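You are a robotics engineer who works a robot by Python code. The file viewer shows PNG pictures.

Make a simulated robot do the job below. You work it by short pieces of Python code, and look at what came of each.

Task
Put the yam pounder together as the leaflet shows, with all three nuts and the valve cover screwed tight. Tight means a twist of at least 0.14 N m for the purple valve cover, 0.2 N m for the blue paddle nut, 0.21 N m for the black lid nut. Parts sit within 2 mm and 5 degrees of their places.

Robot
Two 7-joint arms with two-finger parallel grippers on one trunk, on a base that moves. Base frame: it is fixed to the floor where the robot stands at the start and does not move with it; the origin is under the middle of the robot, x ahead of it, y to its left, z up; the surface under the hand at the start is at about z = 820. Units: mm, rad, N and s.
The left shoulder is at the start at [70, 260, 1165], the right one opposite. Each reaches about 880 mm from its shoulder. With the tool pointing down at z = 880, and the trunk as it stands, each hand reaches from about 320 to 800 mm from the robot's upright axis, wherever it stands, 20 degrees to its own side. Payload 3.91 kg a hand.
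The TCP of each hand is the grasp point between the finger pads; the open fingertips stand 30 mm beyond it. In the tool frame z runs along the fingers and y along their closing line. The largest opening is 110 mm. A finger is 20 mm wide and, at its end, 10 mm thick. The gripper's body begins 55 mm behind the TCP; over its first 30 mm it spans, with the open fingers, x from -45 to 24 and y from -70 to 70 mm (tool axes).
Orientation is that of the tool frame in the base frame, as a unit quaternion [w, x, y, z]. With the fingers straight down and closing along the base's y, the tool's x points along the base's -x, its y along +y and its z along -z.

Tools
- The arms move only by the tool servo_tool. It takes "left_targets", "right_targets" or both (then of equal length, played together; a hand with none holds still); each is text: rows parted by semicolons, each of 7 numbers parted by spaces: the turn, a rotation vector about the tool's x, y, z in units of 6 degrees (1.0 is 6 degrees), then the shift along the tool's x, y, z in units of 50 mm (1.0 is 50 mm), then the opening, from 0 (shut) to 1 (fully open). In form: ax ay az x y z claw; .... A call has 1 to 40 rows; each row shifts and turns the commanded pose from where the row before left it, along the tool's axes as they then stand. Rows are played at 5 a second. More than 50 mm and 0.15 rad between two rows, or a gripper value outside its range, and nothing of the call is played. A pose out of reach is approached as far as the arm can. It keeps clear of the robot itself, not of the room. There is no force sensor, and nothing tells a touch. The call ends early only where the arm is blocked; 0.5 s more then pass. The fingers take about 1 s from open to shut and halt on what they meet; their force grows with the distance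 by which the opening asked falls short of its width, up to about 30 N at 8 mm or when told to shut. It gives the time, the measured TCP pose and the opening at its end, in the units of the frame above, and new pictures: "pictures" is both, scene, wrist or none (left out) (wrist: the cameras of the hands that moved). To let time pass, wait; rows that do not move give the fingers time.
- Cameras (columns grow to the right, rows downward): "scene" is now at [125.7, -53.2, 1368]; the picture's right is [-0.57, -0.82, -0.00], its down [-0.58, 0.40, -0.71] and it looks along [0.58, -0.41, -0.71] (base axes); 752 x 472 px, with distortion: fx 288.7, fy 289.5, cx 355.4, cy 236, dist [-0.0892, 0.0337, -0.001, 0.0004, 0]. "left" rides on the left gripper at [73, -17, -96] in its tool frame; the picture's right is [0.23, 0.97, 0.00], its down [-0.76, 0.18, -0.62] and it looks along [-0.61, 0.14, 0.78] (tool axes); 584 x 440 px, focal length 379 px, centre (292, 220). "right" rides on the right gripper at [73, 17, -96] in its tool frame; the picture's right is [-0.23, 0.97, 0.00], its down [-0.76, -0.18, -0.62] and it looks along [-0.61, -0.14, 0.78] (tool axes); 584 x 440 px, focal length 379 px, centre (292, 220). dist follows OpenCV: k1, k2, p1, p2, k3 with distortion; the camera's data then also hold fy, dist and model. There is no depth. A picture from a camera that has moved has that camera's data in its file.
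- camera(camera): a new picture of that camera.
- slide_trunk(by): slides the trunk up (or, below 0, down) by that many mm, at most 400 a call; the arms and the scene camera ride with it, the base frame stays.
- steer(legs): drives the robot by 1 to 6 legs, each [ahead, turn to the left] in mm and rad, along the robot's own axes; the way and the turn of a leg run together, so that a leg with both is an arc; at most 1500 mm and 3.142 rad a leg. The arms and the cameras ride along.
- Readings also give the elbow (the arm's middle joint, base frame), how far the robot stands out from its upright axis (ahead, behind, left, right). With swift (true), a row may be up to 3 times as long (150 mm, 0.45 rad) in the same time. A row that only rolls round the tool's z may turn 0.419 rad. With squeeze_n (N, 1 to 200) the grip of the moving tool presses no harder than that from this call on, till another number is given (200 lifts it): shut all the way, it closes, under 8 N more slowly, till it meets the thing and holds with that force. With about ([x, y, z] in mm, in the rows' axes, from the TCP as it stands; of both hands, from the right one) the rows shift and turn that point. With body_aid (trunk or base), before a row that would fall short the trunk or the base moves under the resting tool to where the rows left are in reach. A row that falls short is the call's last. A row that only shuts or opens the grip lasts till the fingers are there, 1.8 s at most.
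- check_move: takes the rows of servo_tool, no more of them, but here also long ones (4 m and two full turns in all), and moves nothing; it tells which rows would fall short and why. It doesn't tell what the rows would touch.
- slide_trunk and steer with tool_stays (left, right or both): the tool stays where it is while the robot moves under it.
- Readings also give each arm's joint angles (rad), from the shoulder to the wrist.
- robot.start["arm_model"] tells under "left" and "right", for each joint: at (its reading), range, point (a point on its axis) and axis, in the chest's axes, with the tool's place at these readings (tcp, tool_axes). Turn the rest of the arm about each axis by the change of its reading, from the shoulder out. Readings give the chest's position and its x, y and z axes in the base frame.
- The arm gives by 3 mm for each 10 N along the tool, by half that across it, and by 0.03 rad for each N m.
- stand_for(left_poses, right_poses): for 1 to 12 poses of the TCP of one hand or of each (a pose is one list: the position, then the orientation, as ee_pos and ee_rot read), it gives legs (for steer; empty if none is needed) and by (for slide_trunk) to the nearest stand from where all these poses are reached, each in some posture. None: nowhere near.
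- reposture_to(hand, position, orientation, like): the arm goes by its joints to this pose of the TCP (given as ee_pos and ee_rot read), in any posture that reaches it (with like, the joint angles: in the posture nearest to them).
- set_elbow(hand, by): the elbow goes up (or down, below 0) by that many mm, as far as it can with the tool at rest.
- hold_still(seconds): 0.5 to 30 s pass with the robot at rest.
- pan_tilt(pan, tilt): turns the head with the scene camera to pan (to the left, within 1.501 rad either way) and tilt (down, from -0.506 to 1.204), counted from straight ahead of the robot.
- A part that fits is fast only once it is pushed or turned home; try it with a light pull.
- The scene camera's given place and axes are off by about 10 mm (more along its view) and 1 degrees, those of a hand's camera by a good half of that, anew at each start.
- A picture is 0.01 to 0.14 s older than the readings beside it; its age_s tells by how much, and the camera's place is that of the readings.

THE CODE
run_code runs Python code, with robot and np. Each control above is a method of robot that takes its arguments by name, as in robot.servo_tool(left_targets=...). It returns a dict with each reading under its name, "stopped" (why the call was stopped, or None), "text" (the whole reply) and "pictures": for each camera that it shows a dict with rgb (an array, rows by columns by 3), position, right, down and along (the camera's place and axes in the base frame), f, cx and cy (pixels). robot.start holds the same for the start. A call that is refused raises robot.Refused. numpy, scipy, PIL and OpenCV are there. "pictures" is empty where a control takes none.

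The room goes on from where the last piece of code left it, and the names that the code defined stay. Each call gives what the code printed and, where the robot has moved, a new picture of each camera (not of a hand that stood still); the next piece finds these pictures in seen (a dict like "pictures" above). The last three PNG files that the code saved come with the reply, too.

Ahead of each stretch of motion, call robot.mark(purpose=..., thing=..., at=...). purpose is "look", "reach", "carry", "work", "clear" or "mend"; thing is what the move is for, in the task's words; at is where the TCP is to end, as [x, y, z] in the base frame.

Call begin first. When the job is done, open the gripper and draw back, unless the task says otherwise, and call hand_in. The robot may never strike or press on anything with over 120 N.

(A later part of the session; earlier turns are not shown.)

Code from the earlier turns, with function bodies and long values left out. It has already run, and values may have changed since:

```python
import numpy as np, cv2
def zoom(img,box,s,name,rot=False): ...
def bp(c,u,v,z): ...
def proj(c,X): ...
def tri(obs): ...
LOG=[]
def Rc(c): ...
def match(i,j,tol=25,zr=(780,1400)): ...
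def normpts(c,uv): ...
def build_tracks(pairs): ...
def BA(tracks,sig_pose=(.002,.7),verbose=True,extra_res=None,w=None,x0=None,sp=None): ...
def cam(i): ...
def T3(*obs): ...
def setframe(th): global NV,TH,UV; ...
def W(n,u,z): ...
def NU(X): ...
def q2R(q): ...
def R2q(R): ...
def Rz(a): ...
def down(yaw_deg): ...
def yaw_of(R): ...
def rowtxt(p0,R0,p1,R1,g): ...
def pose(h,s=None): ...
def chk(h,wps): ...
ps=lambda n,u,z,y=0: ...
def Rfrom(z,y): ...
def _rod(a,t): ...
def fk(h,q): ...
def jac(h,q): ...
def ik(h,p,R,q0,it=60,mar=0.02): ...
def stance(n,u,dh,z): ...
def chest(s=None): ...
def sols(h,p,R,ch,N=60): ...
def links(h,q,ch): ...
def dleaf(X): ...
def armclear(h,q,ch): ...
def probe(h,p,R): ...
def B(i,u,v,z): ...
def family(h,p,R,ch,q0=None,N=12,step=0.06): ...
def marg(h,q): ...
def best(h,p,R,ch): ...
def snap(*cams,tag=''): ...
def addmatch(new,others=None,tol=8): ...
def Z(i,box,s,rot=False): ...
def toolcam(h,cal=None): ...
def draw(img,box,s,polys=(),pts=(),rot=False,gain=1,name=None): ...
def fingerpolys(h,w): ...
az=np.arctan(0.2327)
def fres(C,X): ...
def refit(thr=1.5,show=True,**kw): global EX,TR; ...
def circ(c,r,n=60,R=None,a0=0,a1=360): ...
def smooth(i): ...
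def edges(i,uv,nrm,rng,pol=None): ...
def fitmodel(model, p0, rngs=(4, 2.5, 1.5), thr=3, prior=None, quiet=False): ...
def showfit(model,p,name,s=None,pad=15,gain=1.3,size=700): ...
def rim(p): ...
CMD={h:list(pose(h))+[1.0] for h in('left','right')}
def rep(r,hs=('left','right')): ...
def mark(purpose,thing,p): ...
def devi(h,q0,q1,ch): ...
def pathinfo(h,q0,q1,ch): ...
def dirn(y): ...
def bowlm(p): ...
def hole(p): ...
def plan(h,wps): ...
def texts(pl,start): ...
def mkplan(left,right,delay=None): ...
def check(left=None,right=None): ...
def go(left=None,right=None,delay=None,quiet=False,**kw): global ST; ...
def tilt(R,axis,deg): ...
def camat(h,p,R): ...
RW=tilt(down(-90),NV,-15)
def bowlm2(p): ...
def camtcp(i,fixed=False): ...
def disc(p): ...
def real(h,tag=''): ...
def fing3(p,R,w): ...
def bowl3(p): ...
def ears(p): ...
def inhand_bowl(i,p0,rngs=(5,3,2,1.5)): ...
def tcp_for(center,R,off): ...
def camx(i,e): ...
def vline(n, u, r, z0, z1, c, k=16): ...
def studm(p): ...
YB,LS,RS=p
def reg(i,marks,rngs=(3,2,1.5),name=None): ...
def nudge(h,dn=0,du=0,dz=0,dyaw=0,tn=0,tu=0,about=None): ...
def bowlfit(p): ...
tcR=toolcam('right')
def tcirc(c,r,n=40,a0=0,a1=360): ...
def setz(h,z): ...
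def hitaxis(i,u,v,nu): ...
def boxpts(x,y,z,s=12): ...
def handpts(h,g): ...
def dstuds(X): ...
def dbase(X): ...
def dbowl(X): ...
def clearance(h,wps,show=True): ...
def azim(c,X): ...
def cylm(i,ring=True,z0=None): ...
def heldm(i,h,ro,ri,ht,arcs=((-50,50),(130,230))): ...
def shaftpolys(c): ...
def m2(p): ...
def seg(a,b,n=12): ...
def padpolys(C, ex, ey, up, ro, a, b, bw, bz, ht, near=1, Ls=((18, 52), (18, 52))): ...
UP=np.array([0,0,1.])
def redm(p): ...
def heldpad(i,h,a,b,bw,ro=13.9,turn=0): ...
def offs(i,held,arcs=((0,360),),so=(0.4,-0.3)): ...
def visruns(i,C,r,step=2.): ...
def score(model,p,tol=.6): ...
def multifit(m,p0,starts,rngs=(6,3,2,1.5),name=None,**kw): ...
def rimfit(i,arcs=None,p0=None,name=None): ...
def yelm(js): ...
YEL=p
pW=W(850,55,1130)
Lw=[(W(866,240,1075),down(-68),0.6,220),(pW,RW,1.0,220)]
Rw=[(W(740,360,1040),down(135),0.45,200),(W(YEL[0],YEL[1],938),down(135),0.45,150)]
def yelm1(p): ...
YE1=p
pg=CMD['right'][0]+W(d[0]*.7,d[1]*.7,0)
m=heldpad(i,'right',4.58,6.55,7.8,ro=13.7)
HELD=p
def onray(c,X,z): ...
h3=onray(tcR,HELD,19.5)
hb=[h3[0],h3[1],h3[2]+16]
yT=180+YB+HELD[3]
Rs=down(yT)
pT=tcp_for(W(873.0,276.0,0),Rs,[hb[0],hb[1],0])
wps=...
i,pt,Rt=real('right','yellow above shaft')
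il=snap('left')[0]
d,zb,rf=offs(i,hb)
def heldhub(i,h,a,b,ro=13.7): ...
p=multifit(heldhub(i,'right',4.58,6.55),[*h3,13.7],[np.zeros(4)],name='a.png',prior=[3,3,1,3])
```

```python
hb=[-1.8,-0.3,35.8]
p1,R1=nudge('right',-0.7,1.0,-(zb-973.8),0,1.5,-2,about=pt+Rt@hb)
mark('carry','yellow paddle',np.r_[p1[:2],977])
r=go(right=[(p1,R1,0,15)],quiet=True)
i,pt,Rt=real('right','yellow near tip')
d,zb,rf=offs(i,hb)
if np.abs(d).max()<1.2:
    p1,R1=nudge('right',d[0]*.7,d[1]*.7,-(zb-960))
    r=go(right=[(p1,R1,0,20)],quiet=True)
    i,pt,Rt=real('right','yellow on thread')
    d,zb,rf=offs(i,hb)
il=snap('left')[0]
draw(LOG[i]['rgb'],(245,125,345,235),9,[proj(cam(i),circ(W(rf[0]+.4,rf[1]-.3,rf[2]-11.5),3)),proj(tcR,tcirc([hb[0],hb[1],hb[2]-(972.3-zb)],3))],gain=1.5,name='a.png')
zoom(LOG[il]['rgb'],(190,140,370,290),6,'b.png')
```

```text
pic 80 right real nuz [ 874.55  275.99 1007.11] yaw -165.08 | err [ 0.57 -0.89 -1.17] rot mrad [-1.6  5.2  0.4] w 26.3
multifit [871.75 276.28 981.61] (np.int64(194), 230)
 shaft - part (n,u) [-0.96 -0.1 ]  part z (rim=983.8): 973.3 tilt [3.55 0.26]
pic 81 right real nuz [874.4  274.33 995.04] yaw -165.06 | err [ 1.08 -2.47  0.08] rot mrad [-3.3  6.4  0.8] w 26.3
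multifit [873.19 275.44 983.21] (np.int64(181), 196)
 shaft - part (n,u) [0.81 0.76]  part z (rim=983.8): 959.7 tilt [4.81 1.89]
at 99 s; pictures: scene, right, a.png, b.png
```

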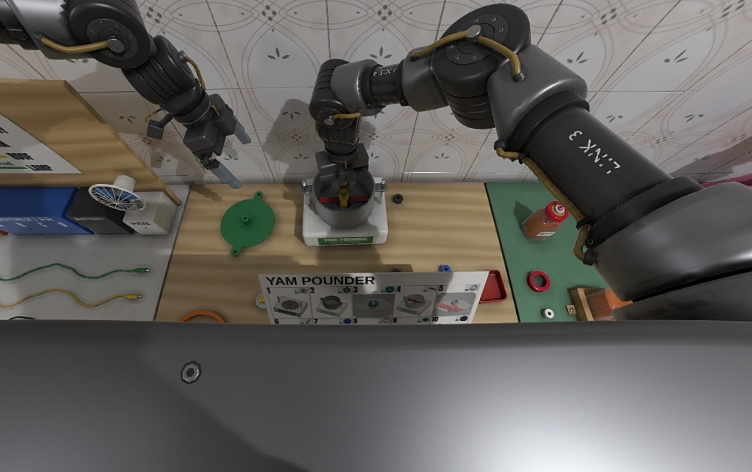

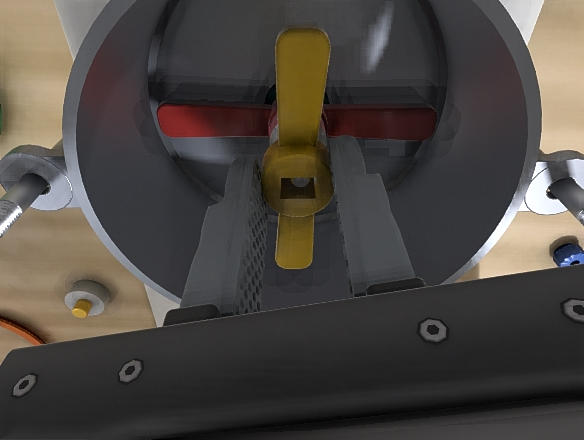

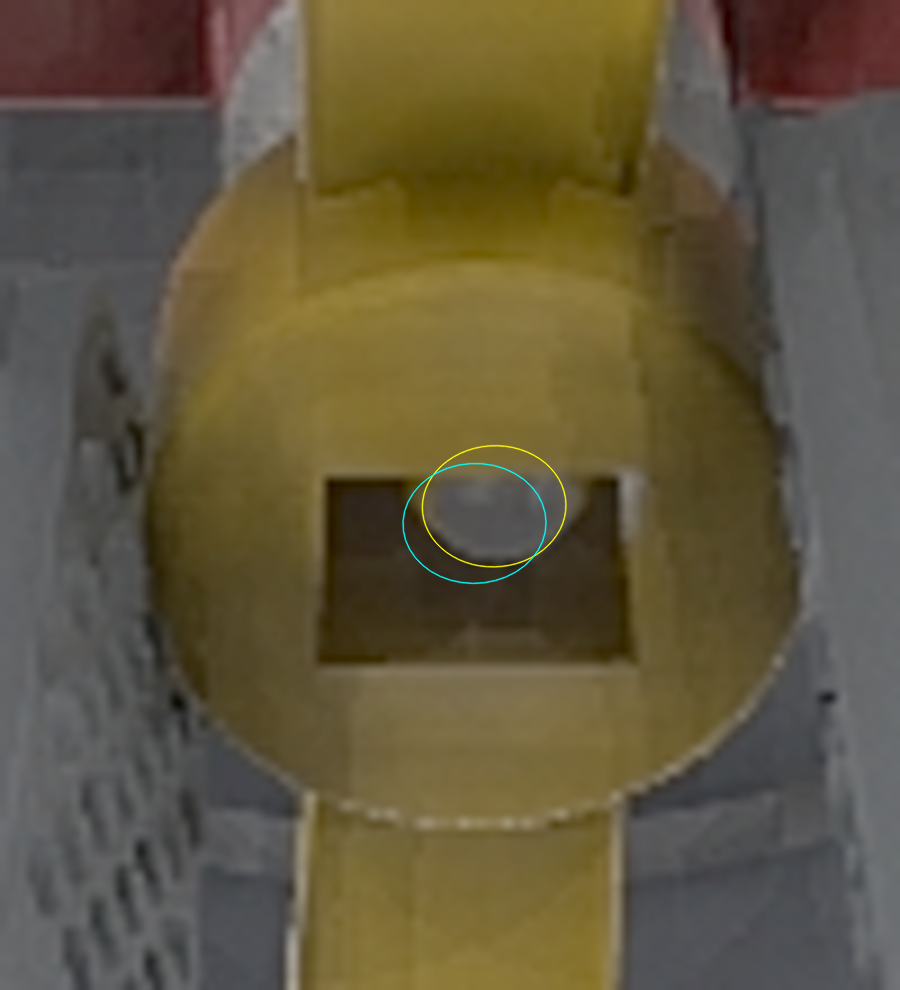

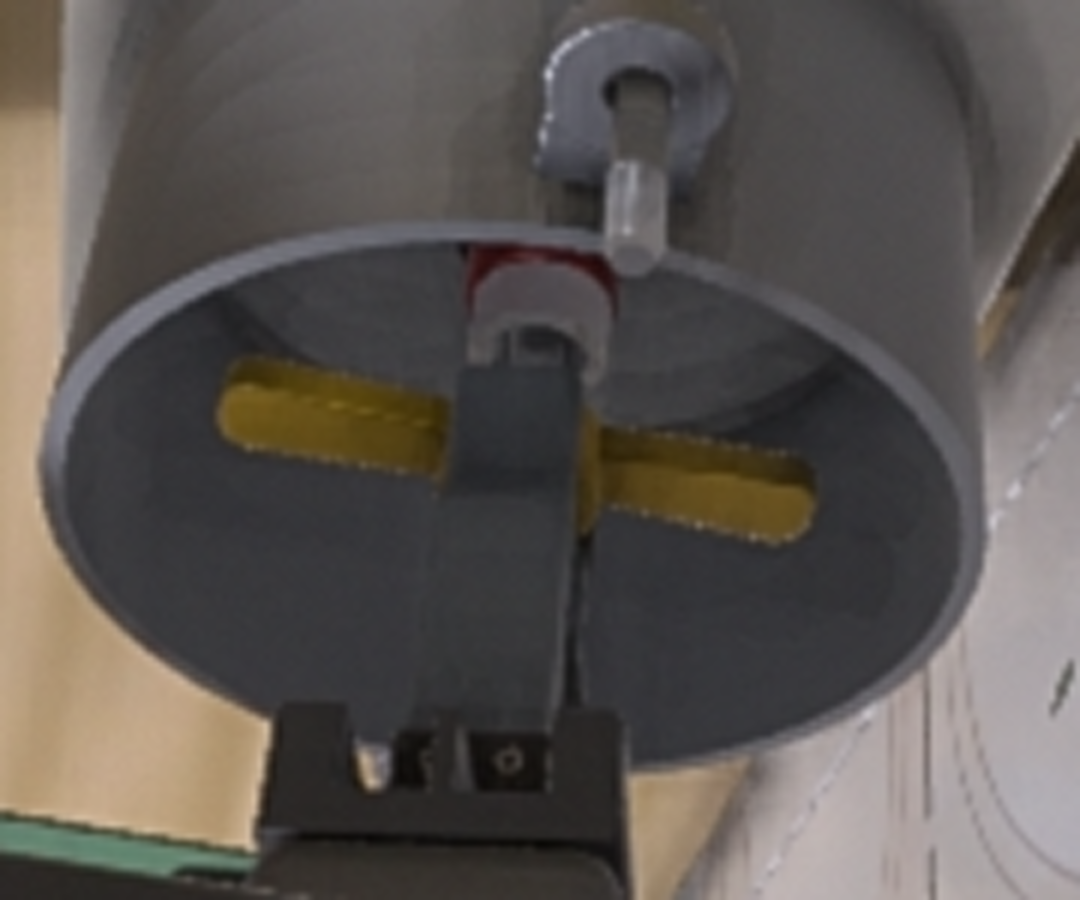

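```python
z0=CMD['right'][0][2]; seat=z0-(zb-942.2)
p1,R1=nudge('right',0.8,0.7,-0.8)
r=go(right=[(p1,R1,0,10),(p1+[0,0,-7],None,0,15)],quiet=True)
i,pt,Rt=real('right','yellow on flats')
d,zb2,rf=offs(i,hb)
if zb2<954.5:
    r=go(right=[(setz('right',seat+3),None,0,30),(setz('right',seat-3.5),None,0,20)])
    i,pt,Rt=real('right','yellow pressed'); d,zb2,rf=offs(i,hb)
print(seat)
il=snap('left')[0]
draw(LOG[i]['rgb'],(220,10,380,280),4,gain=1.5,name='a.png')
zoom(LOG[il]['rgb'],(190,140,370,290),6,'b.png')
```

```text
pic 83 right real nuz [875.02 275.54 987.05] yaw -165.07 | err [ 0.91 -1.97 -0.11] rot mrad [-1.8  5.3  0.7] w 26.3
multifit [872.58 275.52 982.24] (np.int64(171), 180)
 shaft - part (n,u) [-0.37 -0.35]  part z (rim=983.8): 952.6 tilt [3.51 0.05]
right nuz [874.54 276.41 976.5 ] yaw -164.93 w 26.3 | err nuz [ 0.43 -1.1   2.57] rot(mrad) [-2.8  4.5  3. ] | q [ 1.47 -0.24 -2.17  0.98 -1.03  0.22 -0.55] elb [ 749.  448. 1353.]
clock 101.2 chest z 1403.0 stopped None
pic 84 right real nuz [875.65 275.55 977.  ] yaw -164.99 | err [ 1.54 -1.95  3.07] rot mrad [-1.7  4.3  1.9] w 26.3
multifit [873.49 275.41 983.14] (np.int64(161), 166)
 shaft - part (n,u) [-0.31 -0.41]  part z (rim=983.8): 942.0 tilt [ 2.28 -0.09]
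977.4302312392325
at 101 s; pictures: scene, right, a.png, b.png
```

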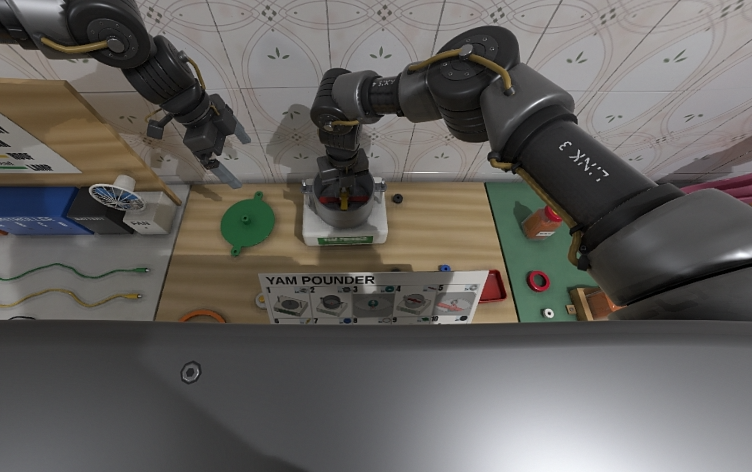

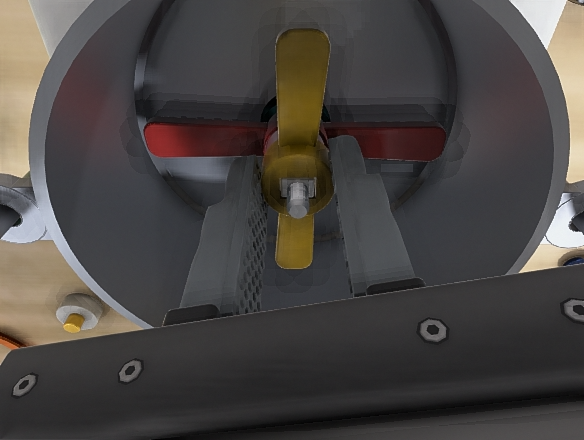

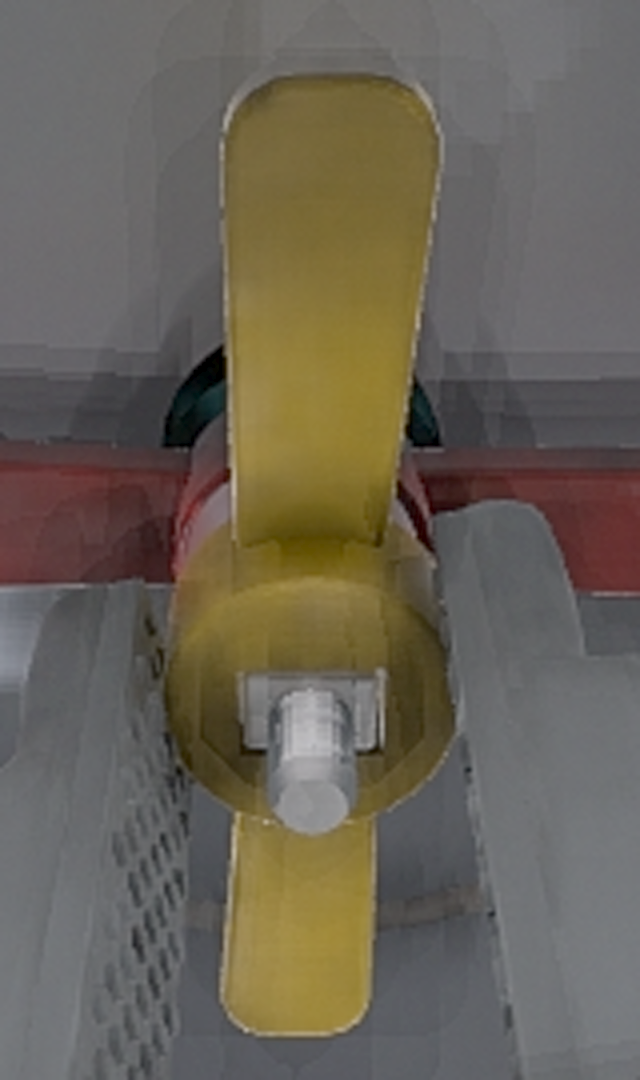

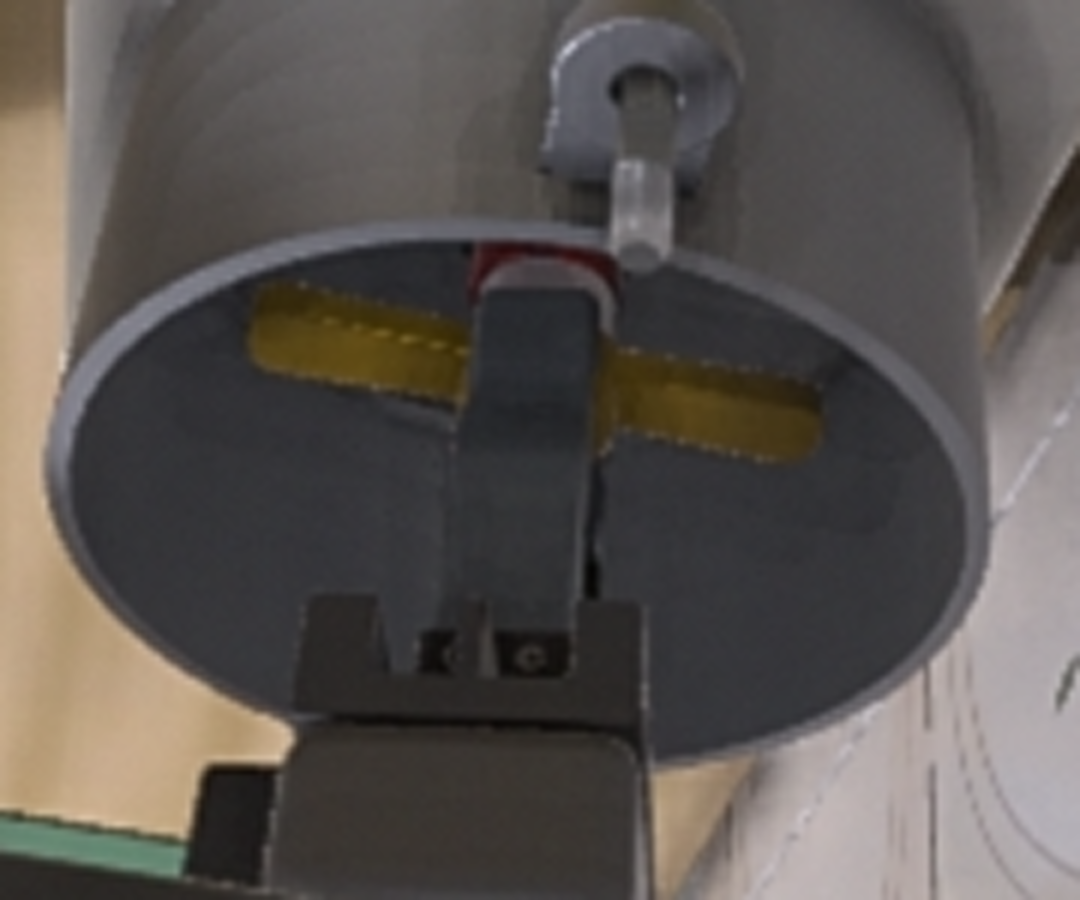

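```python
mark('clear','yellow paddle',setz('right',1045))
r=go(right=[(setz('right',977),None,0),(None,None,0.38),(setz('right',1025),None,0.38,180)],quiet=True)
BN=np.array([701.0,551.3])
wps=[(W(862,300,1058),down(202),0.42,200),(W(735,520,1045),down(245),0.48,220),(W(*BN,935),down(258),0.48,170)]
o=clearance('right',wps+[(W(*BN,853),down(258),0.42,170)]); print(o[-1].round(1)); print(check(right=wps))
mark('reach','blue paddle nut',wps[-1][0])
r=go(right=wps)
i,pt,Rt=real('right','over blue'); il,isc=snap('left','scene')
uv=proj(cam(i),W(*BN,832))[0].astype(int)
zoom(LOG[i]['rgb'],(uv[0]-50,uv[1]-50,uv[0]+50,uv[1]+50),9,'a.png'); print(uv)
zoom(LOG[il]['rgb'],(190,140,370,290),6,'b.png')
```

```text
right 15 rows; clear: leaflet 27 arm 46 wall 19 studs 26 base 70 bowl 39 table 4 | joints 0.18 j7 1.27 ok 1 end q [ 1.31  0.47 -2.38  1.78 -0.68 -0.4  -1.73]
[ 48.1  56.4 234.2 125.9  70.2 124.3   4.    0.2   1.3   1. ]
every row is in reach
right nuz [700.9 553.7 933.9] yaw -102.21 w 52.3 | err nuz [-0.1  2.4 -1.1] rot(mrad) [-4.1  1.7 -3.6] | q [ 1.4   0.58 -2.2   2.   -0.95 -0.41 -1.62] elb [ 707.  749. 1332.]
clock 105.9 chest z 1405.2 stopped None
pic 86 right real nuz [700.21 551.64 934.65] yaw -102.24 | err [-0.79  0.34 -0.35] rot mrad [-3.   1.6 -4.2] w 52.3
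[296  97]
at 106 s; pictures: scene, right, a.png, b.png
```

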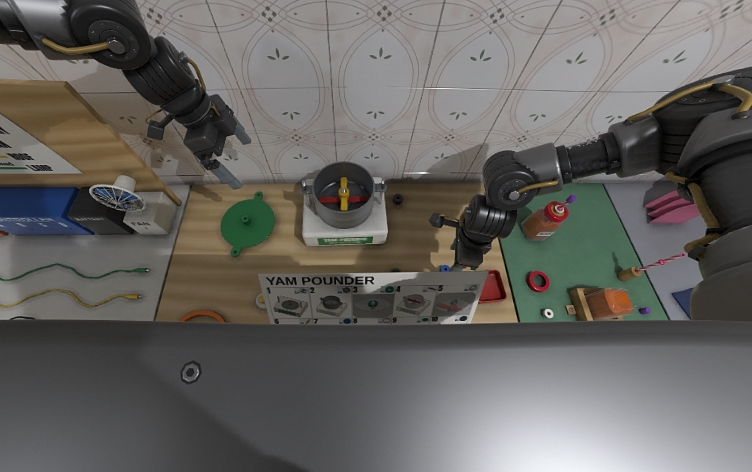

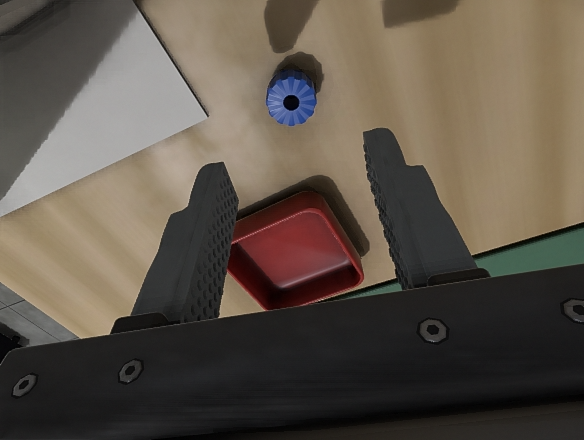

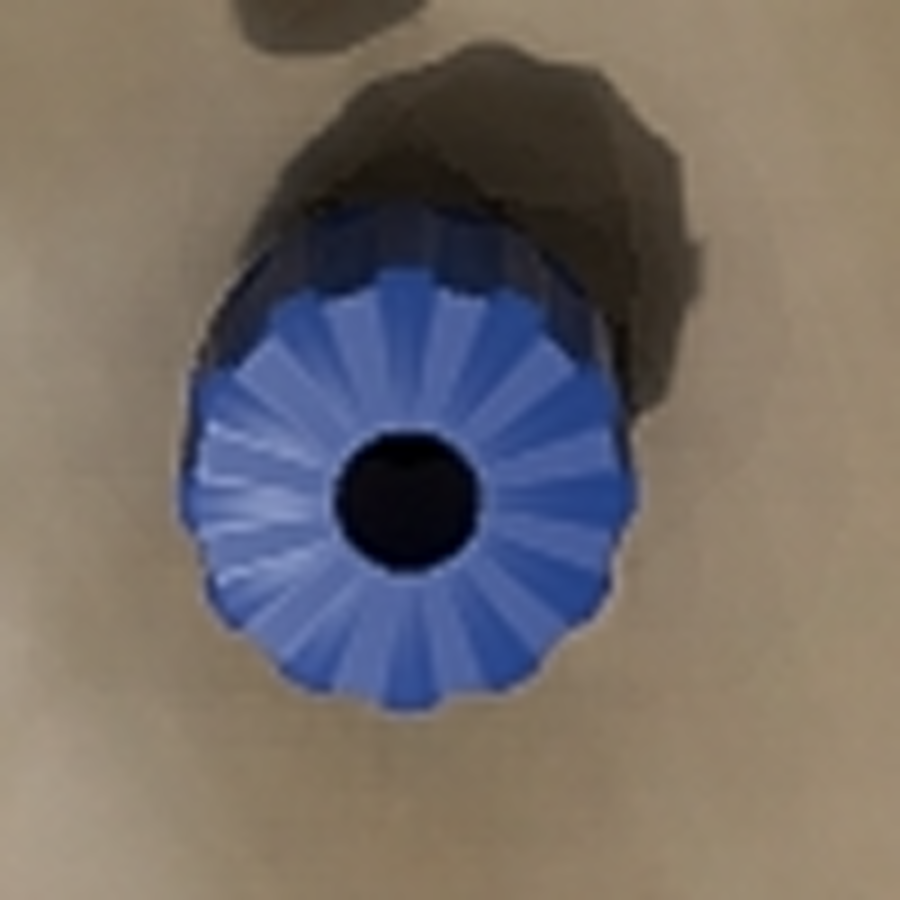

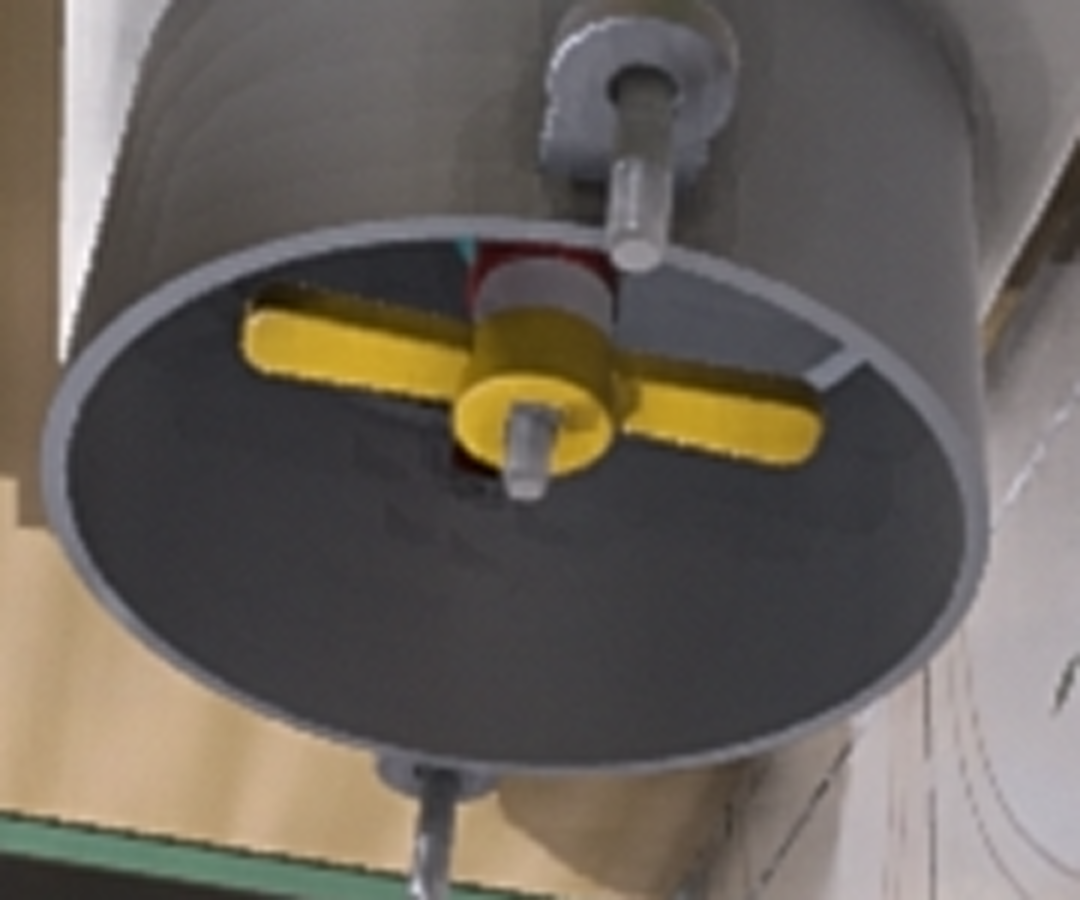

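```python
iB=i
m=lambda p:[(i,cam(i),circ(W(p[0],p[1],834.5),p[2],40),None)]
e=B(i,290.9,102.2,834.5); p=fitmodel(m,[e[0],e[1],4.4],rngs=(2,1.5)); BL=p
d=p[:2]-NU(pt)[:2]; pg=CMD['right'][0]+W(d[0]*.8,d[1]*.8,0); pg[2]=853.5; print(d)
mark('reach','blue paddle nut',pg)
r=go(right=[(pg+[0,0,20],down(256.5),0.42,130),(pg,None,0.40,50),(None,None,0)])
i,pt,Rt=real('right','blue gripped')
def holefit(i,h,z,r0,uv0=None,name=None,x0=(0,0)):
    c=toolcam(h); m=lambda p:[(i,c,tcirc([p[0],p[1],z],p[2],40),[1/3]*3)]
    X=bp(c,*uv0,z) if uv0 is not None else x0
    p=multifit(m,[X[0],X[1],r0],[np.array([a,b,0.]) for a in(-1.5,0,1.5) for b in(-.7,.7)],rngs=(5,3,1.5),prior=[9,9,.3])
    if name: showfit(m,p,name,pad=45,size=900,gain=1.4)
    return p
HB=holefit(i,'right',pt[2]-834.5,BL[2],name='a.png')
```

```text
fit [697.63 551.84   4.27] n 40 med 0.05 sd [0.04 0.04 0.03]
[-2.58  0.2 ]
right nuz [698.37 551.43 853.6 ] yaw -103.39 w 25.9 | err nuz [-0.57 -0.03  0.1 ] rot(mrad) [-4.2  1.7  2. ] | q [ 1.21  0.55 -2.18  1.77 -0.82 -0.45 -1.78] elb [ 690.  738. 1268.]
clock 107.7 chest z 1405.4 stopped None
pic 89 right real nuz [698.21 551.48 851.91] yaw -103.49 | err [-0.73  0.02 -1.59] rot mrad [-2.2  3.6  0.2] w 25.9
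multifit [-0.96 -0.24  4.29] (np.int64(40), 40)
at 108 s; pictures: scene, right, a.png
```

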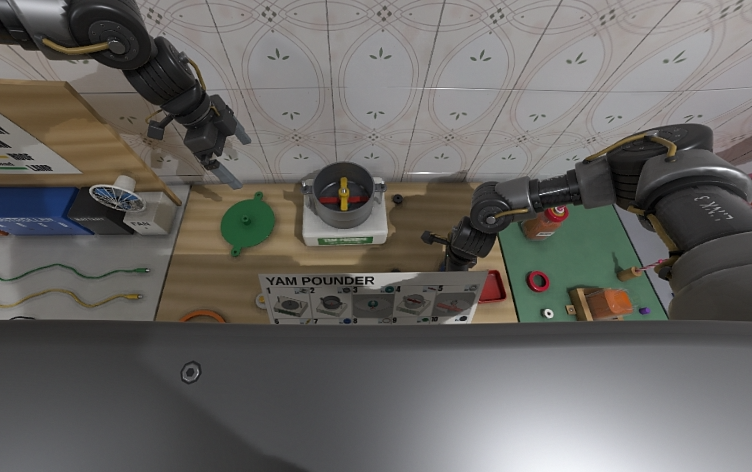

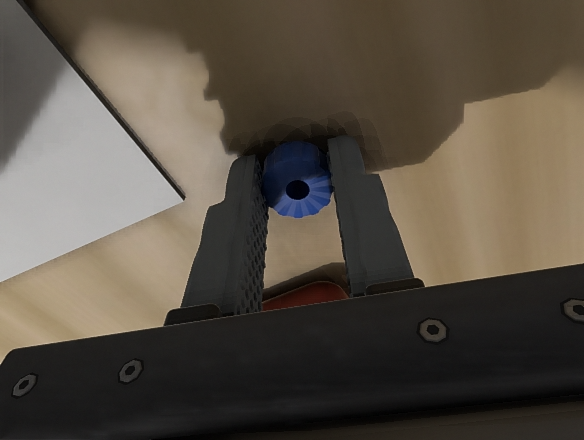

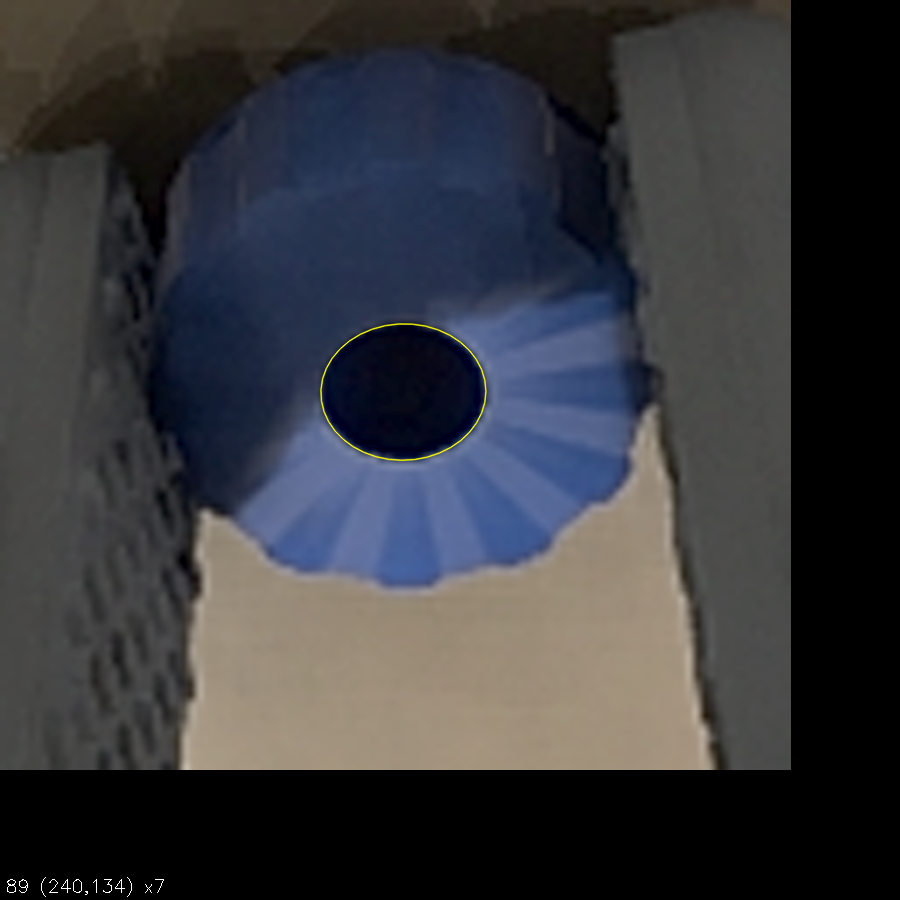

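```python
for zb_ in(33.6,34.4,35.2):
    X=bp(tcR,240+405/7-.5,134+49/7-.5,zb_); e=np.array([np.cos(az),np.sin(az),0]); print(zb_,X-13.45*e, onray(tcR,[HB[0],HB[1],17.4],zb_-17))
hb=[-0.9,-0.2,34.4]
Rs=down(318); pT=tcp_for(W(873.0,276.0,0),Rs,[hb[0],hb[1],0])
wps=[(setz('right',930),None,0,130),(W(735,520,1045),down(268),0,220),(np.r_[pT[:2],1052],Rs,0,220),(np.r_[pT[:2],1013],Rs,0,70)]
clearance('right',wps); print(check(right=wps))
```

```text
33.6 [-3.03 -0.5  33.6 ] [-0.42 -0.14 16.6 ]
34.4 [-3.43 -0.57 34.4 ] [-0.96 -0.24 17.4 ]
35.2 [-3.84 -0.65 35.2 ] [-1.5  -0.35 18.2 ]
right 16 rows; clear: leaflet 30 arm 44 wall 57 studs 39 base 79 bowl 36 table 17 | joints 0.18 j7 0.38 ok 1 end q [ 1.56 -0.22 -2.16  1.09 -1.03  0.25 -2.62]
every row is in reach
at 108 s; pictures: scene
```

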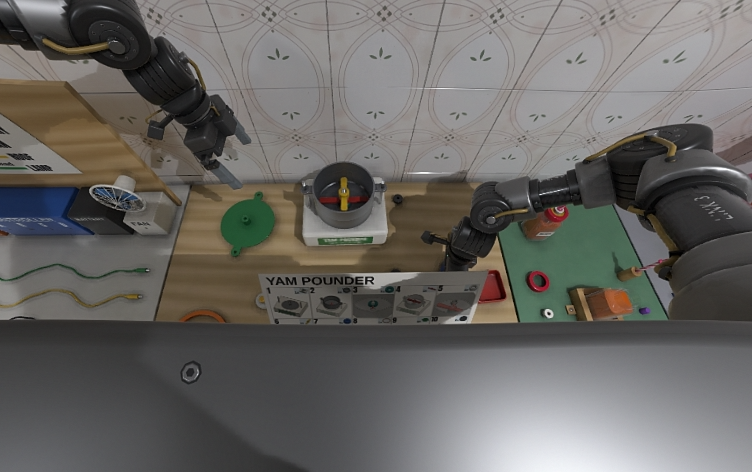

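```python
hb=[-2.7,-0.4,34.4]
pT=tcp_for(W(873.0,276.0,0),Rs,[hb[0],hb[1],0])
wps=[(setz('right',930),None,0,130),(W(735,520,1045),down(268),0,220),(np.r_[pT[:2],1052],Rs,0,220),(np.r_[pT[:2],1014],Rs,0,70)]
mark('carry','blue paddle nut',wps[-1][0])
r=go(right=wps)
i,pt,Rt=real('right','blue above shaft'); il=snap('left')[0]
d,zb,rf=offs(i,hb); rl=rimfit(il)
zoom(LOG[i]['rgb'],(240,90,355,230),8,'a.png')
c=cam(il); ax_=seg(W(rl[0]+.4,rl[1]-.3,940),W(rl[0]+.4,rl[1]-.3,1010))
draw(LOG[il]['rgb'],(240,175,320,275),10,[proj(c,ax_)],gain=1.3,name='b.png')
```

```text
right nuz [ 870.22  274.47 1014.8 ] yaw -41.85 w 25.9 | err nuz [-1.04  0.57  0.8 ] rot(mrad) [1.6 2.3 2.6] | q [ 1.58 -0.22 -2.17  1.11 -1.03  0.26 -2.6 ] elb [ 755.  455. 1390.]
clock 111.5 chest z 1401.6 stopped None
pic 90 right real nuz [ 870.98  273.25 1015.69] yaw -41.93 | err [-0.28 -0.64  1.69] rot mrad [ 2.  -0.7  1.2] w 25.9
multifit [872.76 276.04 984.68] (np.int64(222), 276)
 shaft - part (n,u) [0.3  0.76]  part z (rim=983.8): 980.6 tilt [-1.44 -2.07]
multifit [872.16 277.53 983.05] (np.int64(271), 360)
at 112 s; pictures: scene, right, a.png, b.png
```

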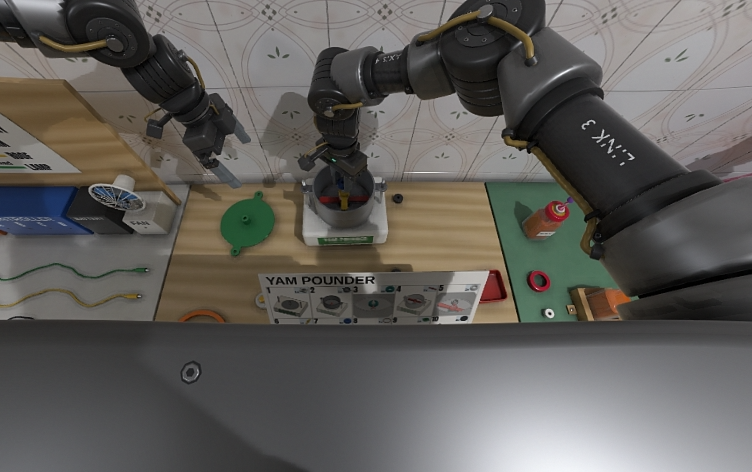

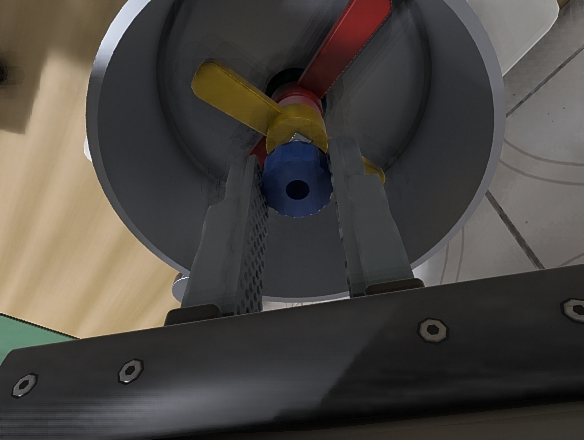

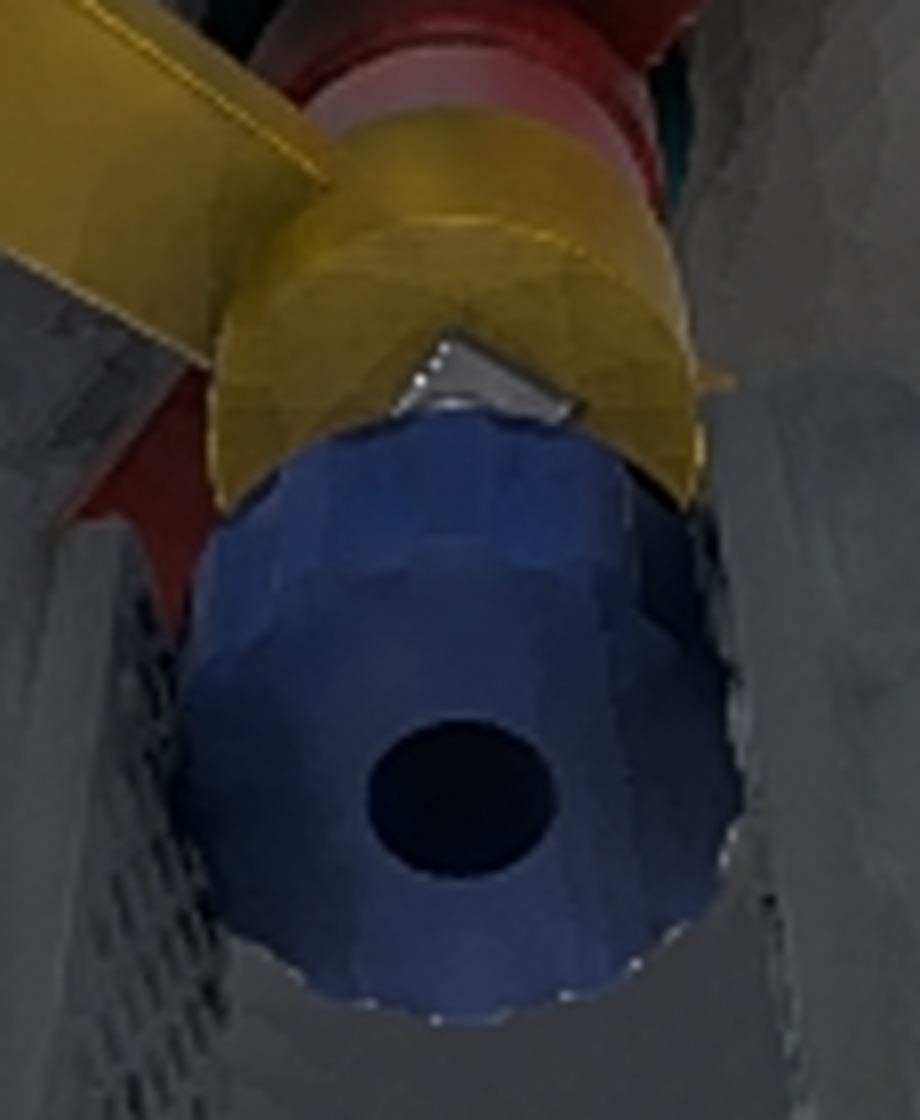

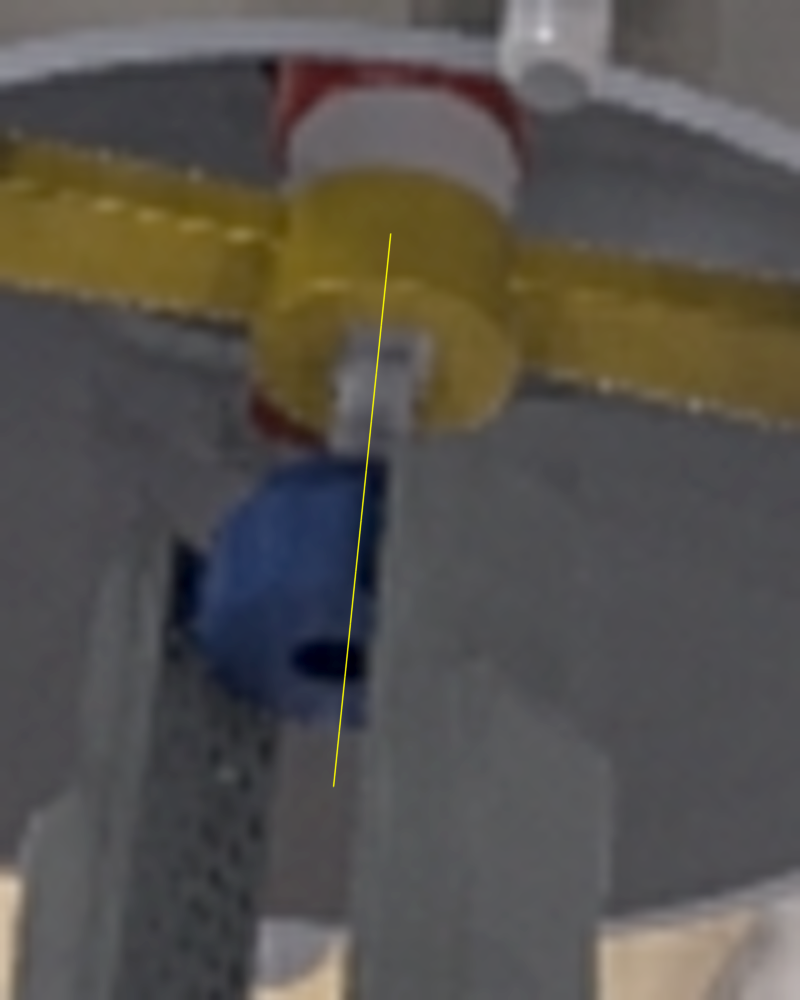

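```python
RIM=np.array([873.0,276.5,983.8])   # frame in which the rim stands here; the shaft is at RIM+(0.4,-0.3)
def camreg(i,rf):
    c=dict(cam(i)); c['position']=c['position']+W(*(RIM-rf)); return c
cR=camreg(i,rf); cL=camreg(il,rl)
m=lambda p:[(il,cL,circ(W(*p),4.3,24,a0=110,a1=300),[1/3]*3),(i,cR,circ(W(*p),4.3,40),[1/3]*3)]
X,e=tri([(cR,297.3,189.5),(cL,273.25,240.55)]); print(NU(X),e)
p=fitmodel(m,NU(X),rngs=(2,1.5)); showfit(m,p,'a.png',size=500,gain=1.5)
pc,Rcm=camtcp(i); pc=pc+W(*(RIM-rf)); print('hole in tool',Rcm.T@(W(*p)-pc),'shaft - hole',RIM[:2]+[.4,-.3]-p[:2])
# the shaft itself in the two pictures
m=lambda q:[(il,cL,P,None) for P in vline(q[0],q[1],4.0,961,968,cL,8)]+[(i,cR,circ(W(q[0],q[1],958),13.7,40,a0=130,a1=310),None)]
q=fitmodel(m,RIM[:2]+[.4,-.3],rngs=(2,1.5))
```

```text
[872.13 274.2  997.51] [0.1, 0.1]
fit [871.8  273.97 997.96] n 64 med 0.09 sd [0.07 0.1  0.17]
hole in tool [-0.71 -0.17 17.06] shaft - hole [1.6  2.23]
fit [873.66 276.57] n 51 med 0.18 sd [0.05 0.05]
at 112 s; pictures: a.png
```

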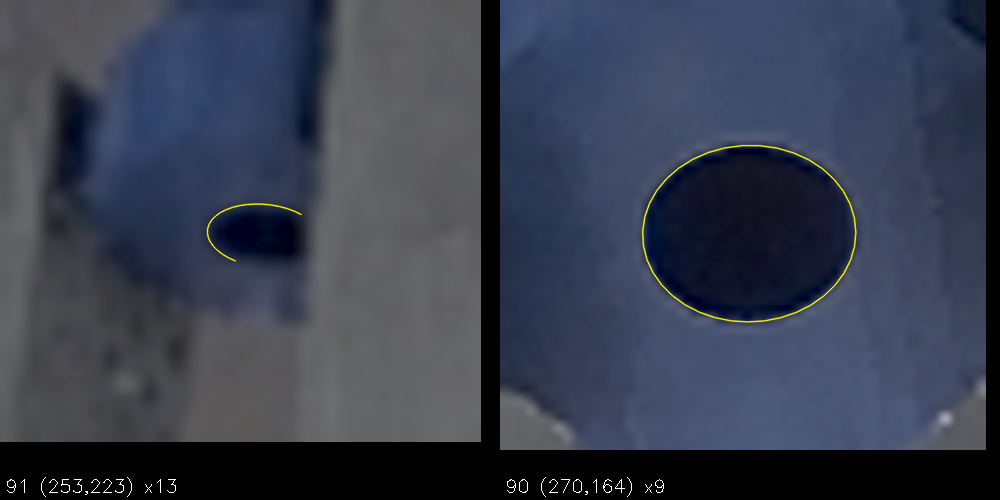

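```python
hb=[-0.9,-0.2,34.4]
def nutcheck(h='right',o='left',zt=17.4):
    global i,il,pt,Rt
    i,pt,Rt=real(h,'nut'); il=snap(o)[0]
    d,zb,rf=offs(i,hb,so=(0.5,-0.1)); rl=rimfit(il); c=camreg(il,rl)
    pc,Rcm=camtcp(i); X=pc+W(*(RIM-rf))+Rcm@[hb[0],hb[1],zt]
    draw(LOG[il]['rgb'],(240,175,320,275),8,[proj(c,seg(W(873.5,276.4,940),W(873.5,276.4,1010))),proj(c,circ(X,4.3))],gain=1.3,name='b.png')
    zoom(LOG[i]['rgb'],(240,90,355,230),6,'a.png')
    return d,zb
p1,R1=nudge('right',1.4,2.1,-(zb-975))
mark('carry','blue paddle nut',p1)
r=go(right=[(p1,R1,0,15)],quiet=True)
d,zb=nutcheck()
```

```text
pic 92 right real nuz [ 872.69  276.29 1007.45] yaw -41.87 | err [ 0.03  0.3  -0.93] rot mrad [ 1.5 -1.9  2.3] w 25.9
multifit [872.51 277.28 983.14] (np.int64(194), 235)
 shaft - part (n,u) [-0.03  0.28]  part z (rim=983.8): 973.7 tilt [-2.41 -1.88]
multifit [873.17 278.12 982.74] (np.int64(272), 360)
at 112 s; pictures: scene, right, b.png, a.png
```

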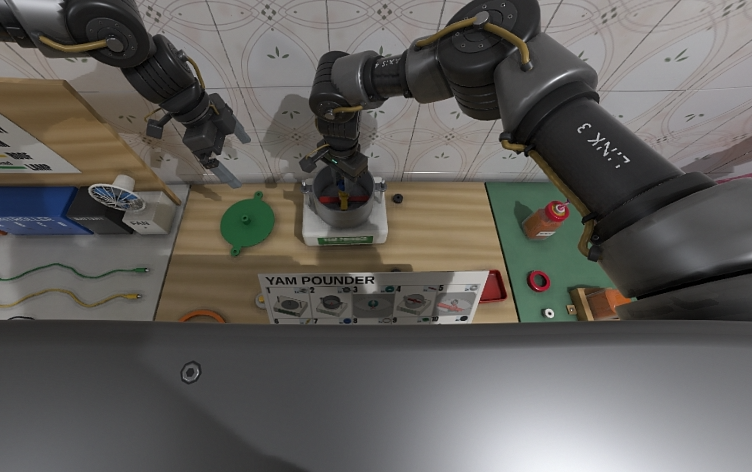

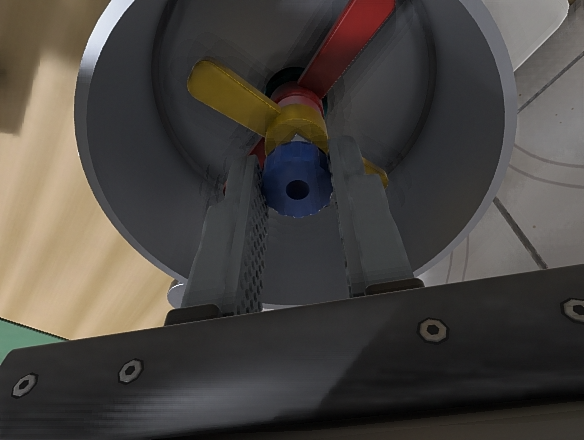

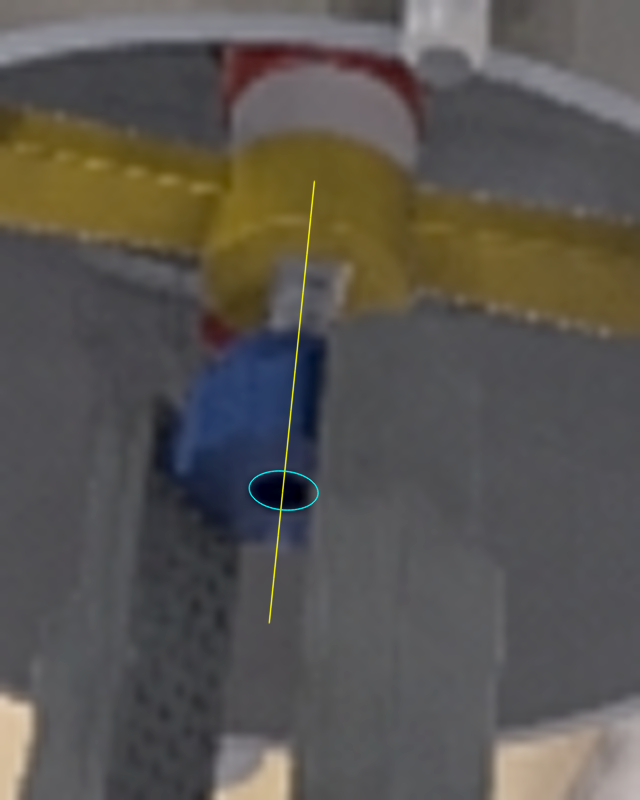

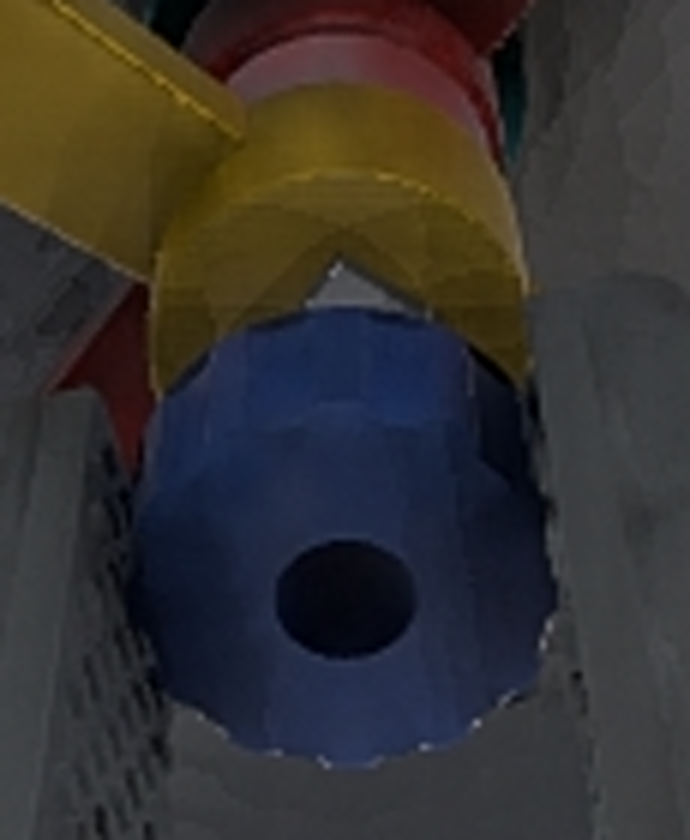

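```python
def lowerstall(h,steps,fn,thr=2.0):
    zb0=fn(False); zc0=CMD[h][0][2]
    for s in steps:
        go(**{h:[(setz(h,CMD[h][0][2]-s),None,0,15)]},quiet=True)
        zb=fn(True); lag=(zb-zb0)-(CMD[h][0][2]-zc0); print('  lowered %.1f, part z %.1f, lag %.1f'%(zc0-CMD[h][0][2],zb,lag))
        if lag>thr: break
    return zb,lag
def fnb(new):
    global i,pt,Rt,d
    if new: i,pt,Rt=real('right','nut down')
    d,zb,rf=offs(i,hb,so=(0.5,-0.1)); return zb
mark('work','blue paddle nut',setz('right',993))
zb,lag=lowerstall('right',[6,4,4,3],fnb)
d,zb=nutcheck()
```

```text
multifit [872.51 277.28 983.14] (np.int64(194), 235)
 shaft - part (n,u) [-0.03  0.28]  part z (rim=983.8): 973.7 tilt [-2.41 -1.88]
pic 94 right real nuz [ 872.13  275.88 1001.57] yaw -42.04 | err [-0.53 -0.11 -0.81] rot mrad [ 0.2  0.5 -0.8] w 25.9
multifit [871.35 277.14 982.28] (np.int64(191), 213)
 shaft - part (n,u) [-0.71  0.19]  part z (rim=983.8): 968.6 tilt [ 0.63 -0.29]
  lowered 6.0, part z 968.6, lag 0.9
pic 95 right real nuz [873.31 276.01 999.19] yaw -42.02 | err [0.65 0.02 0.81] rot mrad [ 1.   0.8 -0.3] w 25.9
multifit [873.12 276.84 983.27] (np.int64(189), 208)
 shaft - part (n,u) [-0.34  0.13]  part z (rim=983.8): 965.3 tilt [ 0.92 -0.8 ]
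  lowered 10.0, part z 965.3, lag 1.6
pic 96 right real nuz [873.26 276.31 998.71] yaw -42.04 | err [0.6  0.31 4.33] rot mrad [-2.   1.1 -0.7] w 25.9
multifit [873.04 277.06 983.77] (np.int64(190), 206)
 shaft - part (n,u) [-0.33 -0.21]  part z (rim=983.8): 964.4 tilt [0.87 2.46]
  lowered 14.0, part z 964.4, lag 4.7
pic 97 right real nuz [873.26 276.31 998.71] yaw -42.04 | err [0.6  0.31 4.33] rot mrad [-2.   1.1 -0.7] w 25.9
multifit [873.04 277.06 983.76] (np.int64(191), 206)
 shaft - part (n,u) [-0.33 -0.21]  part z (rim=983.8): 964.4 tilt [0.87 2.46]
multifit [871.53 277.48 981.49] (np.int64(277), 360)
at 114 s; pictures: scene, right, b.png, a.png
```

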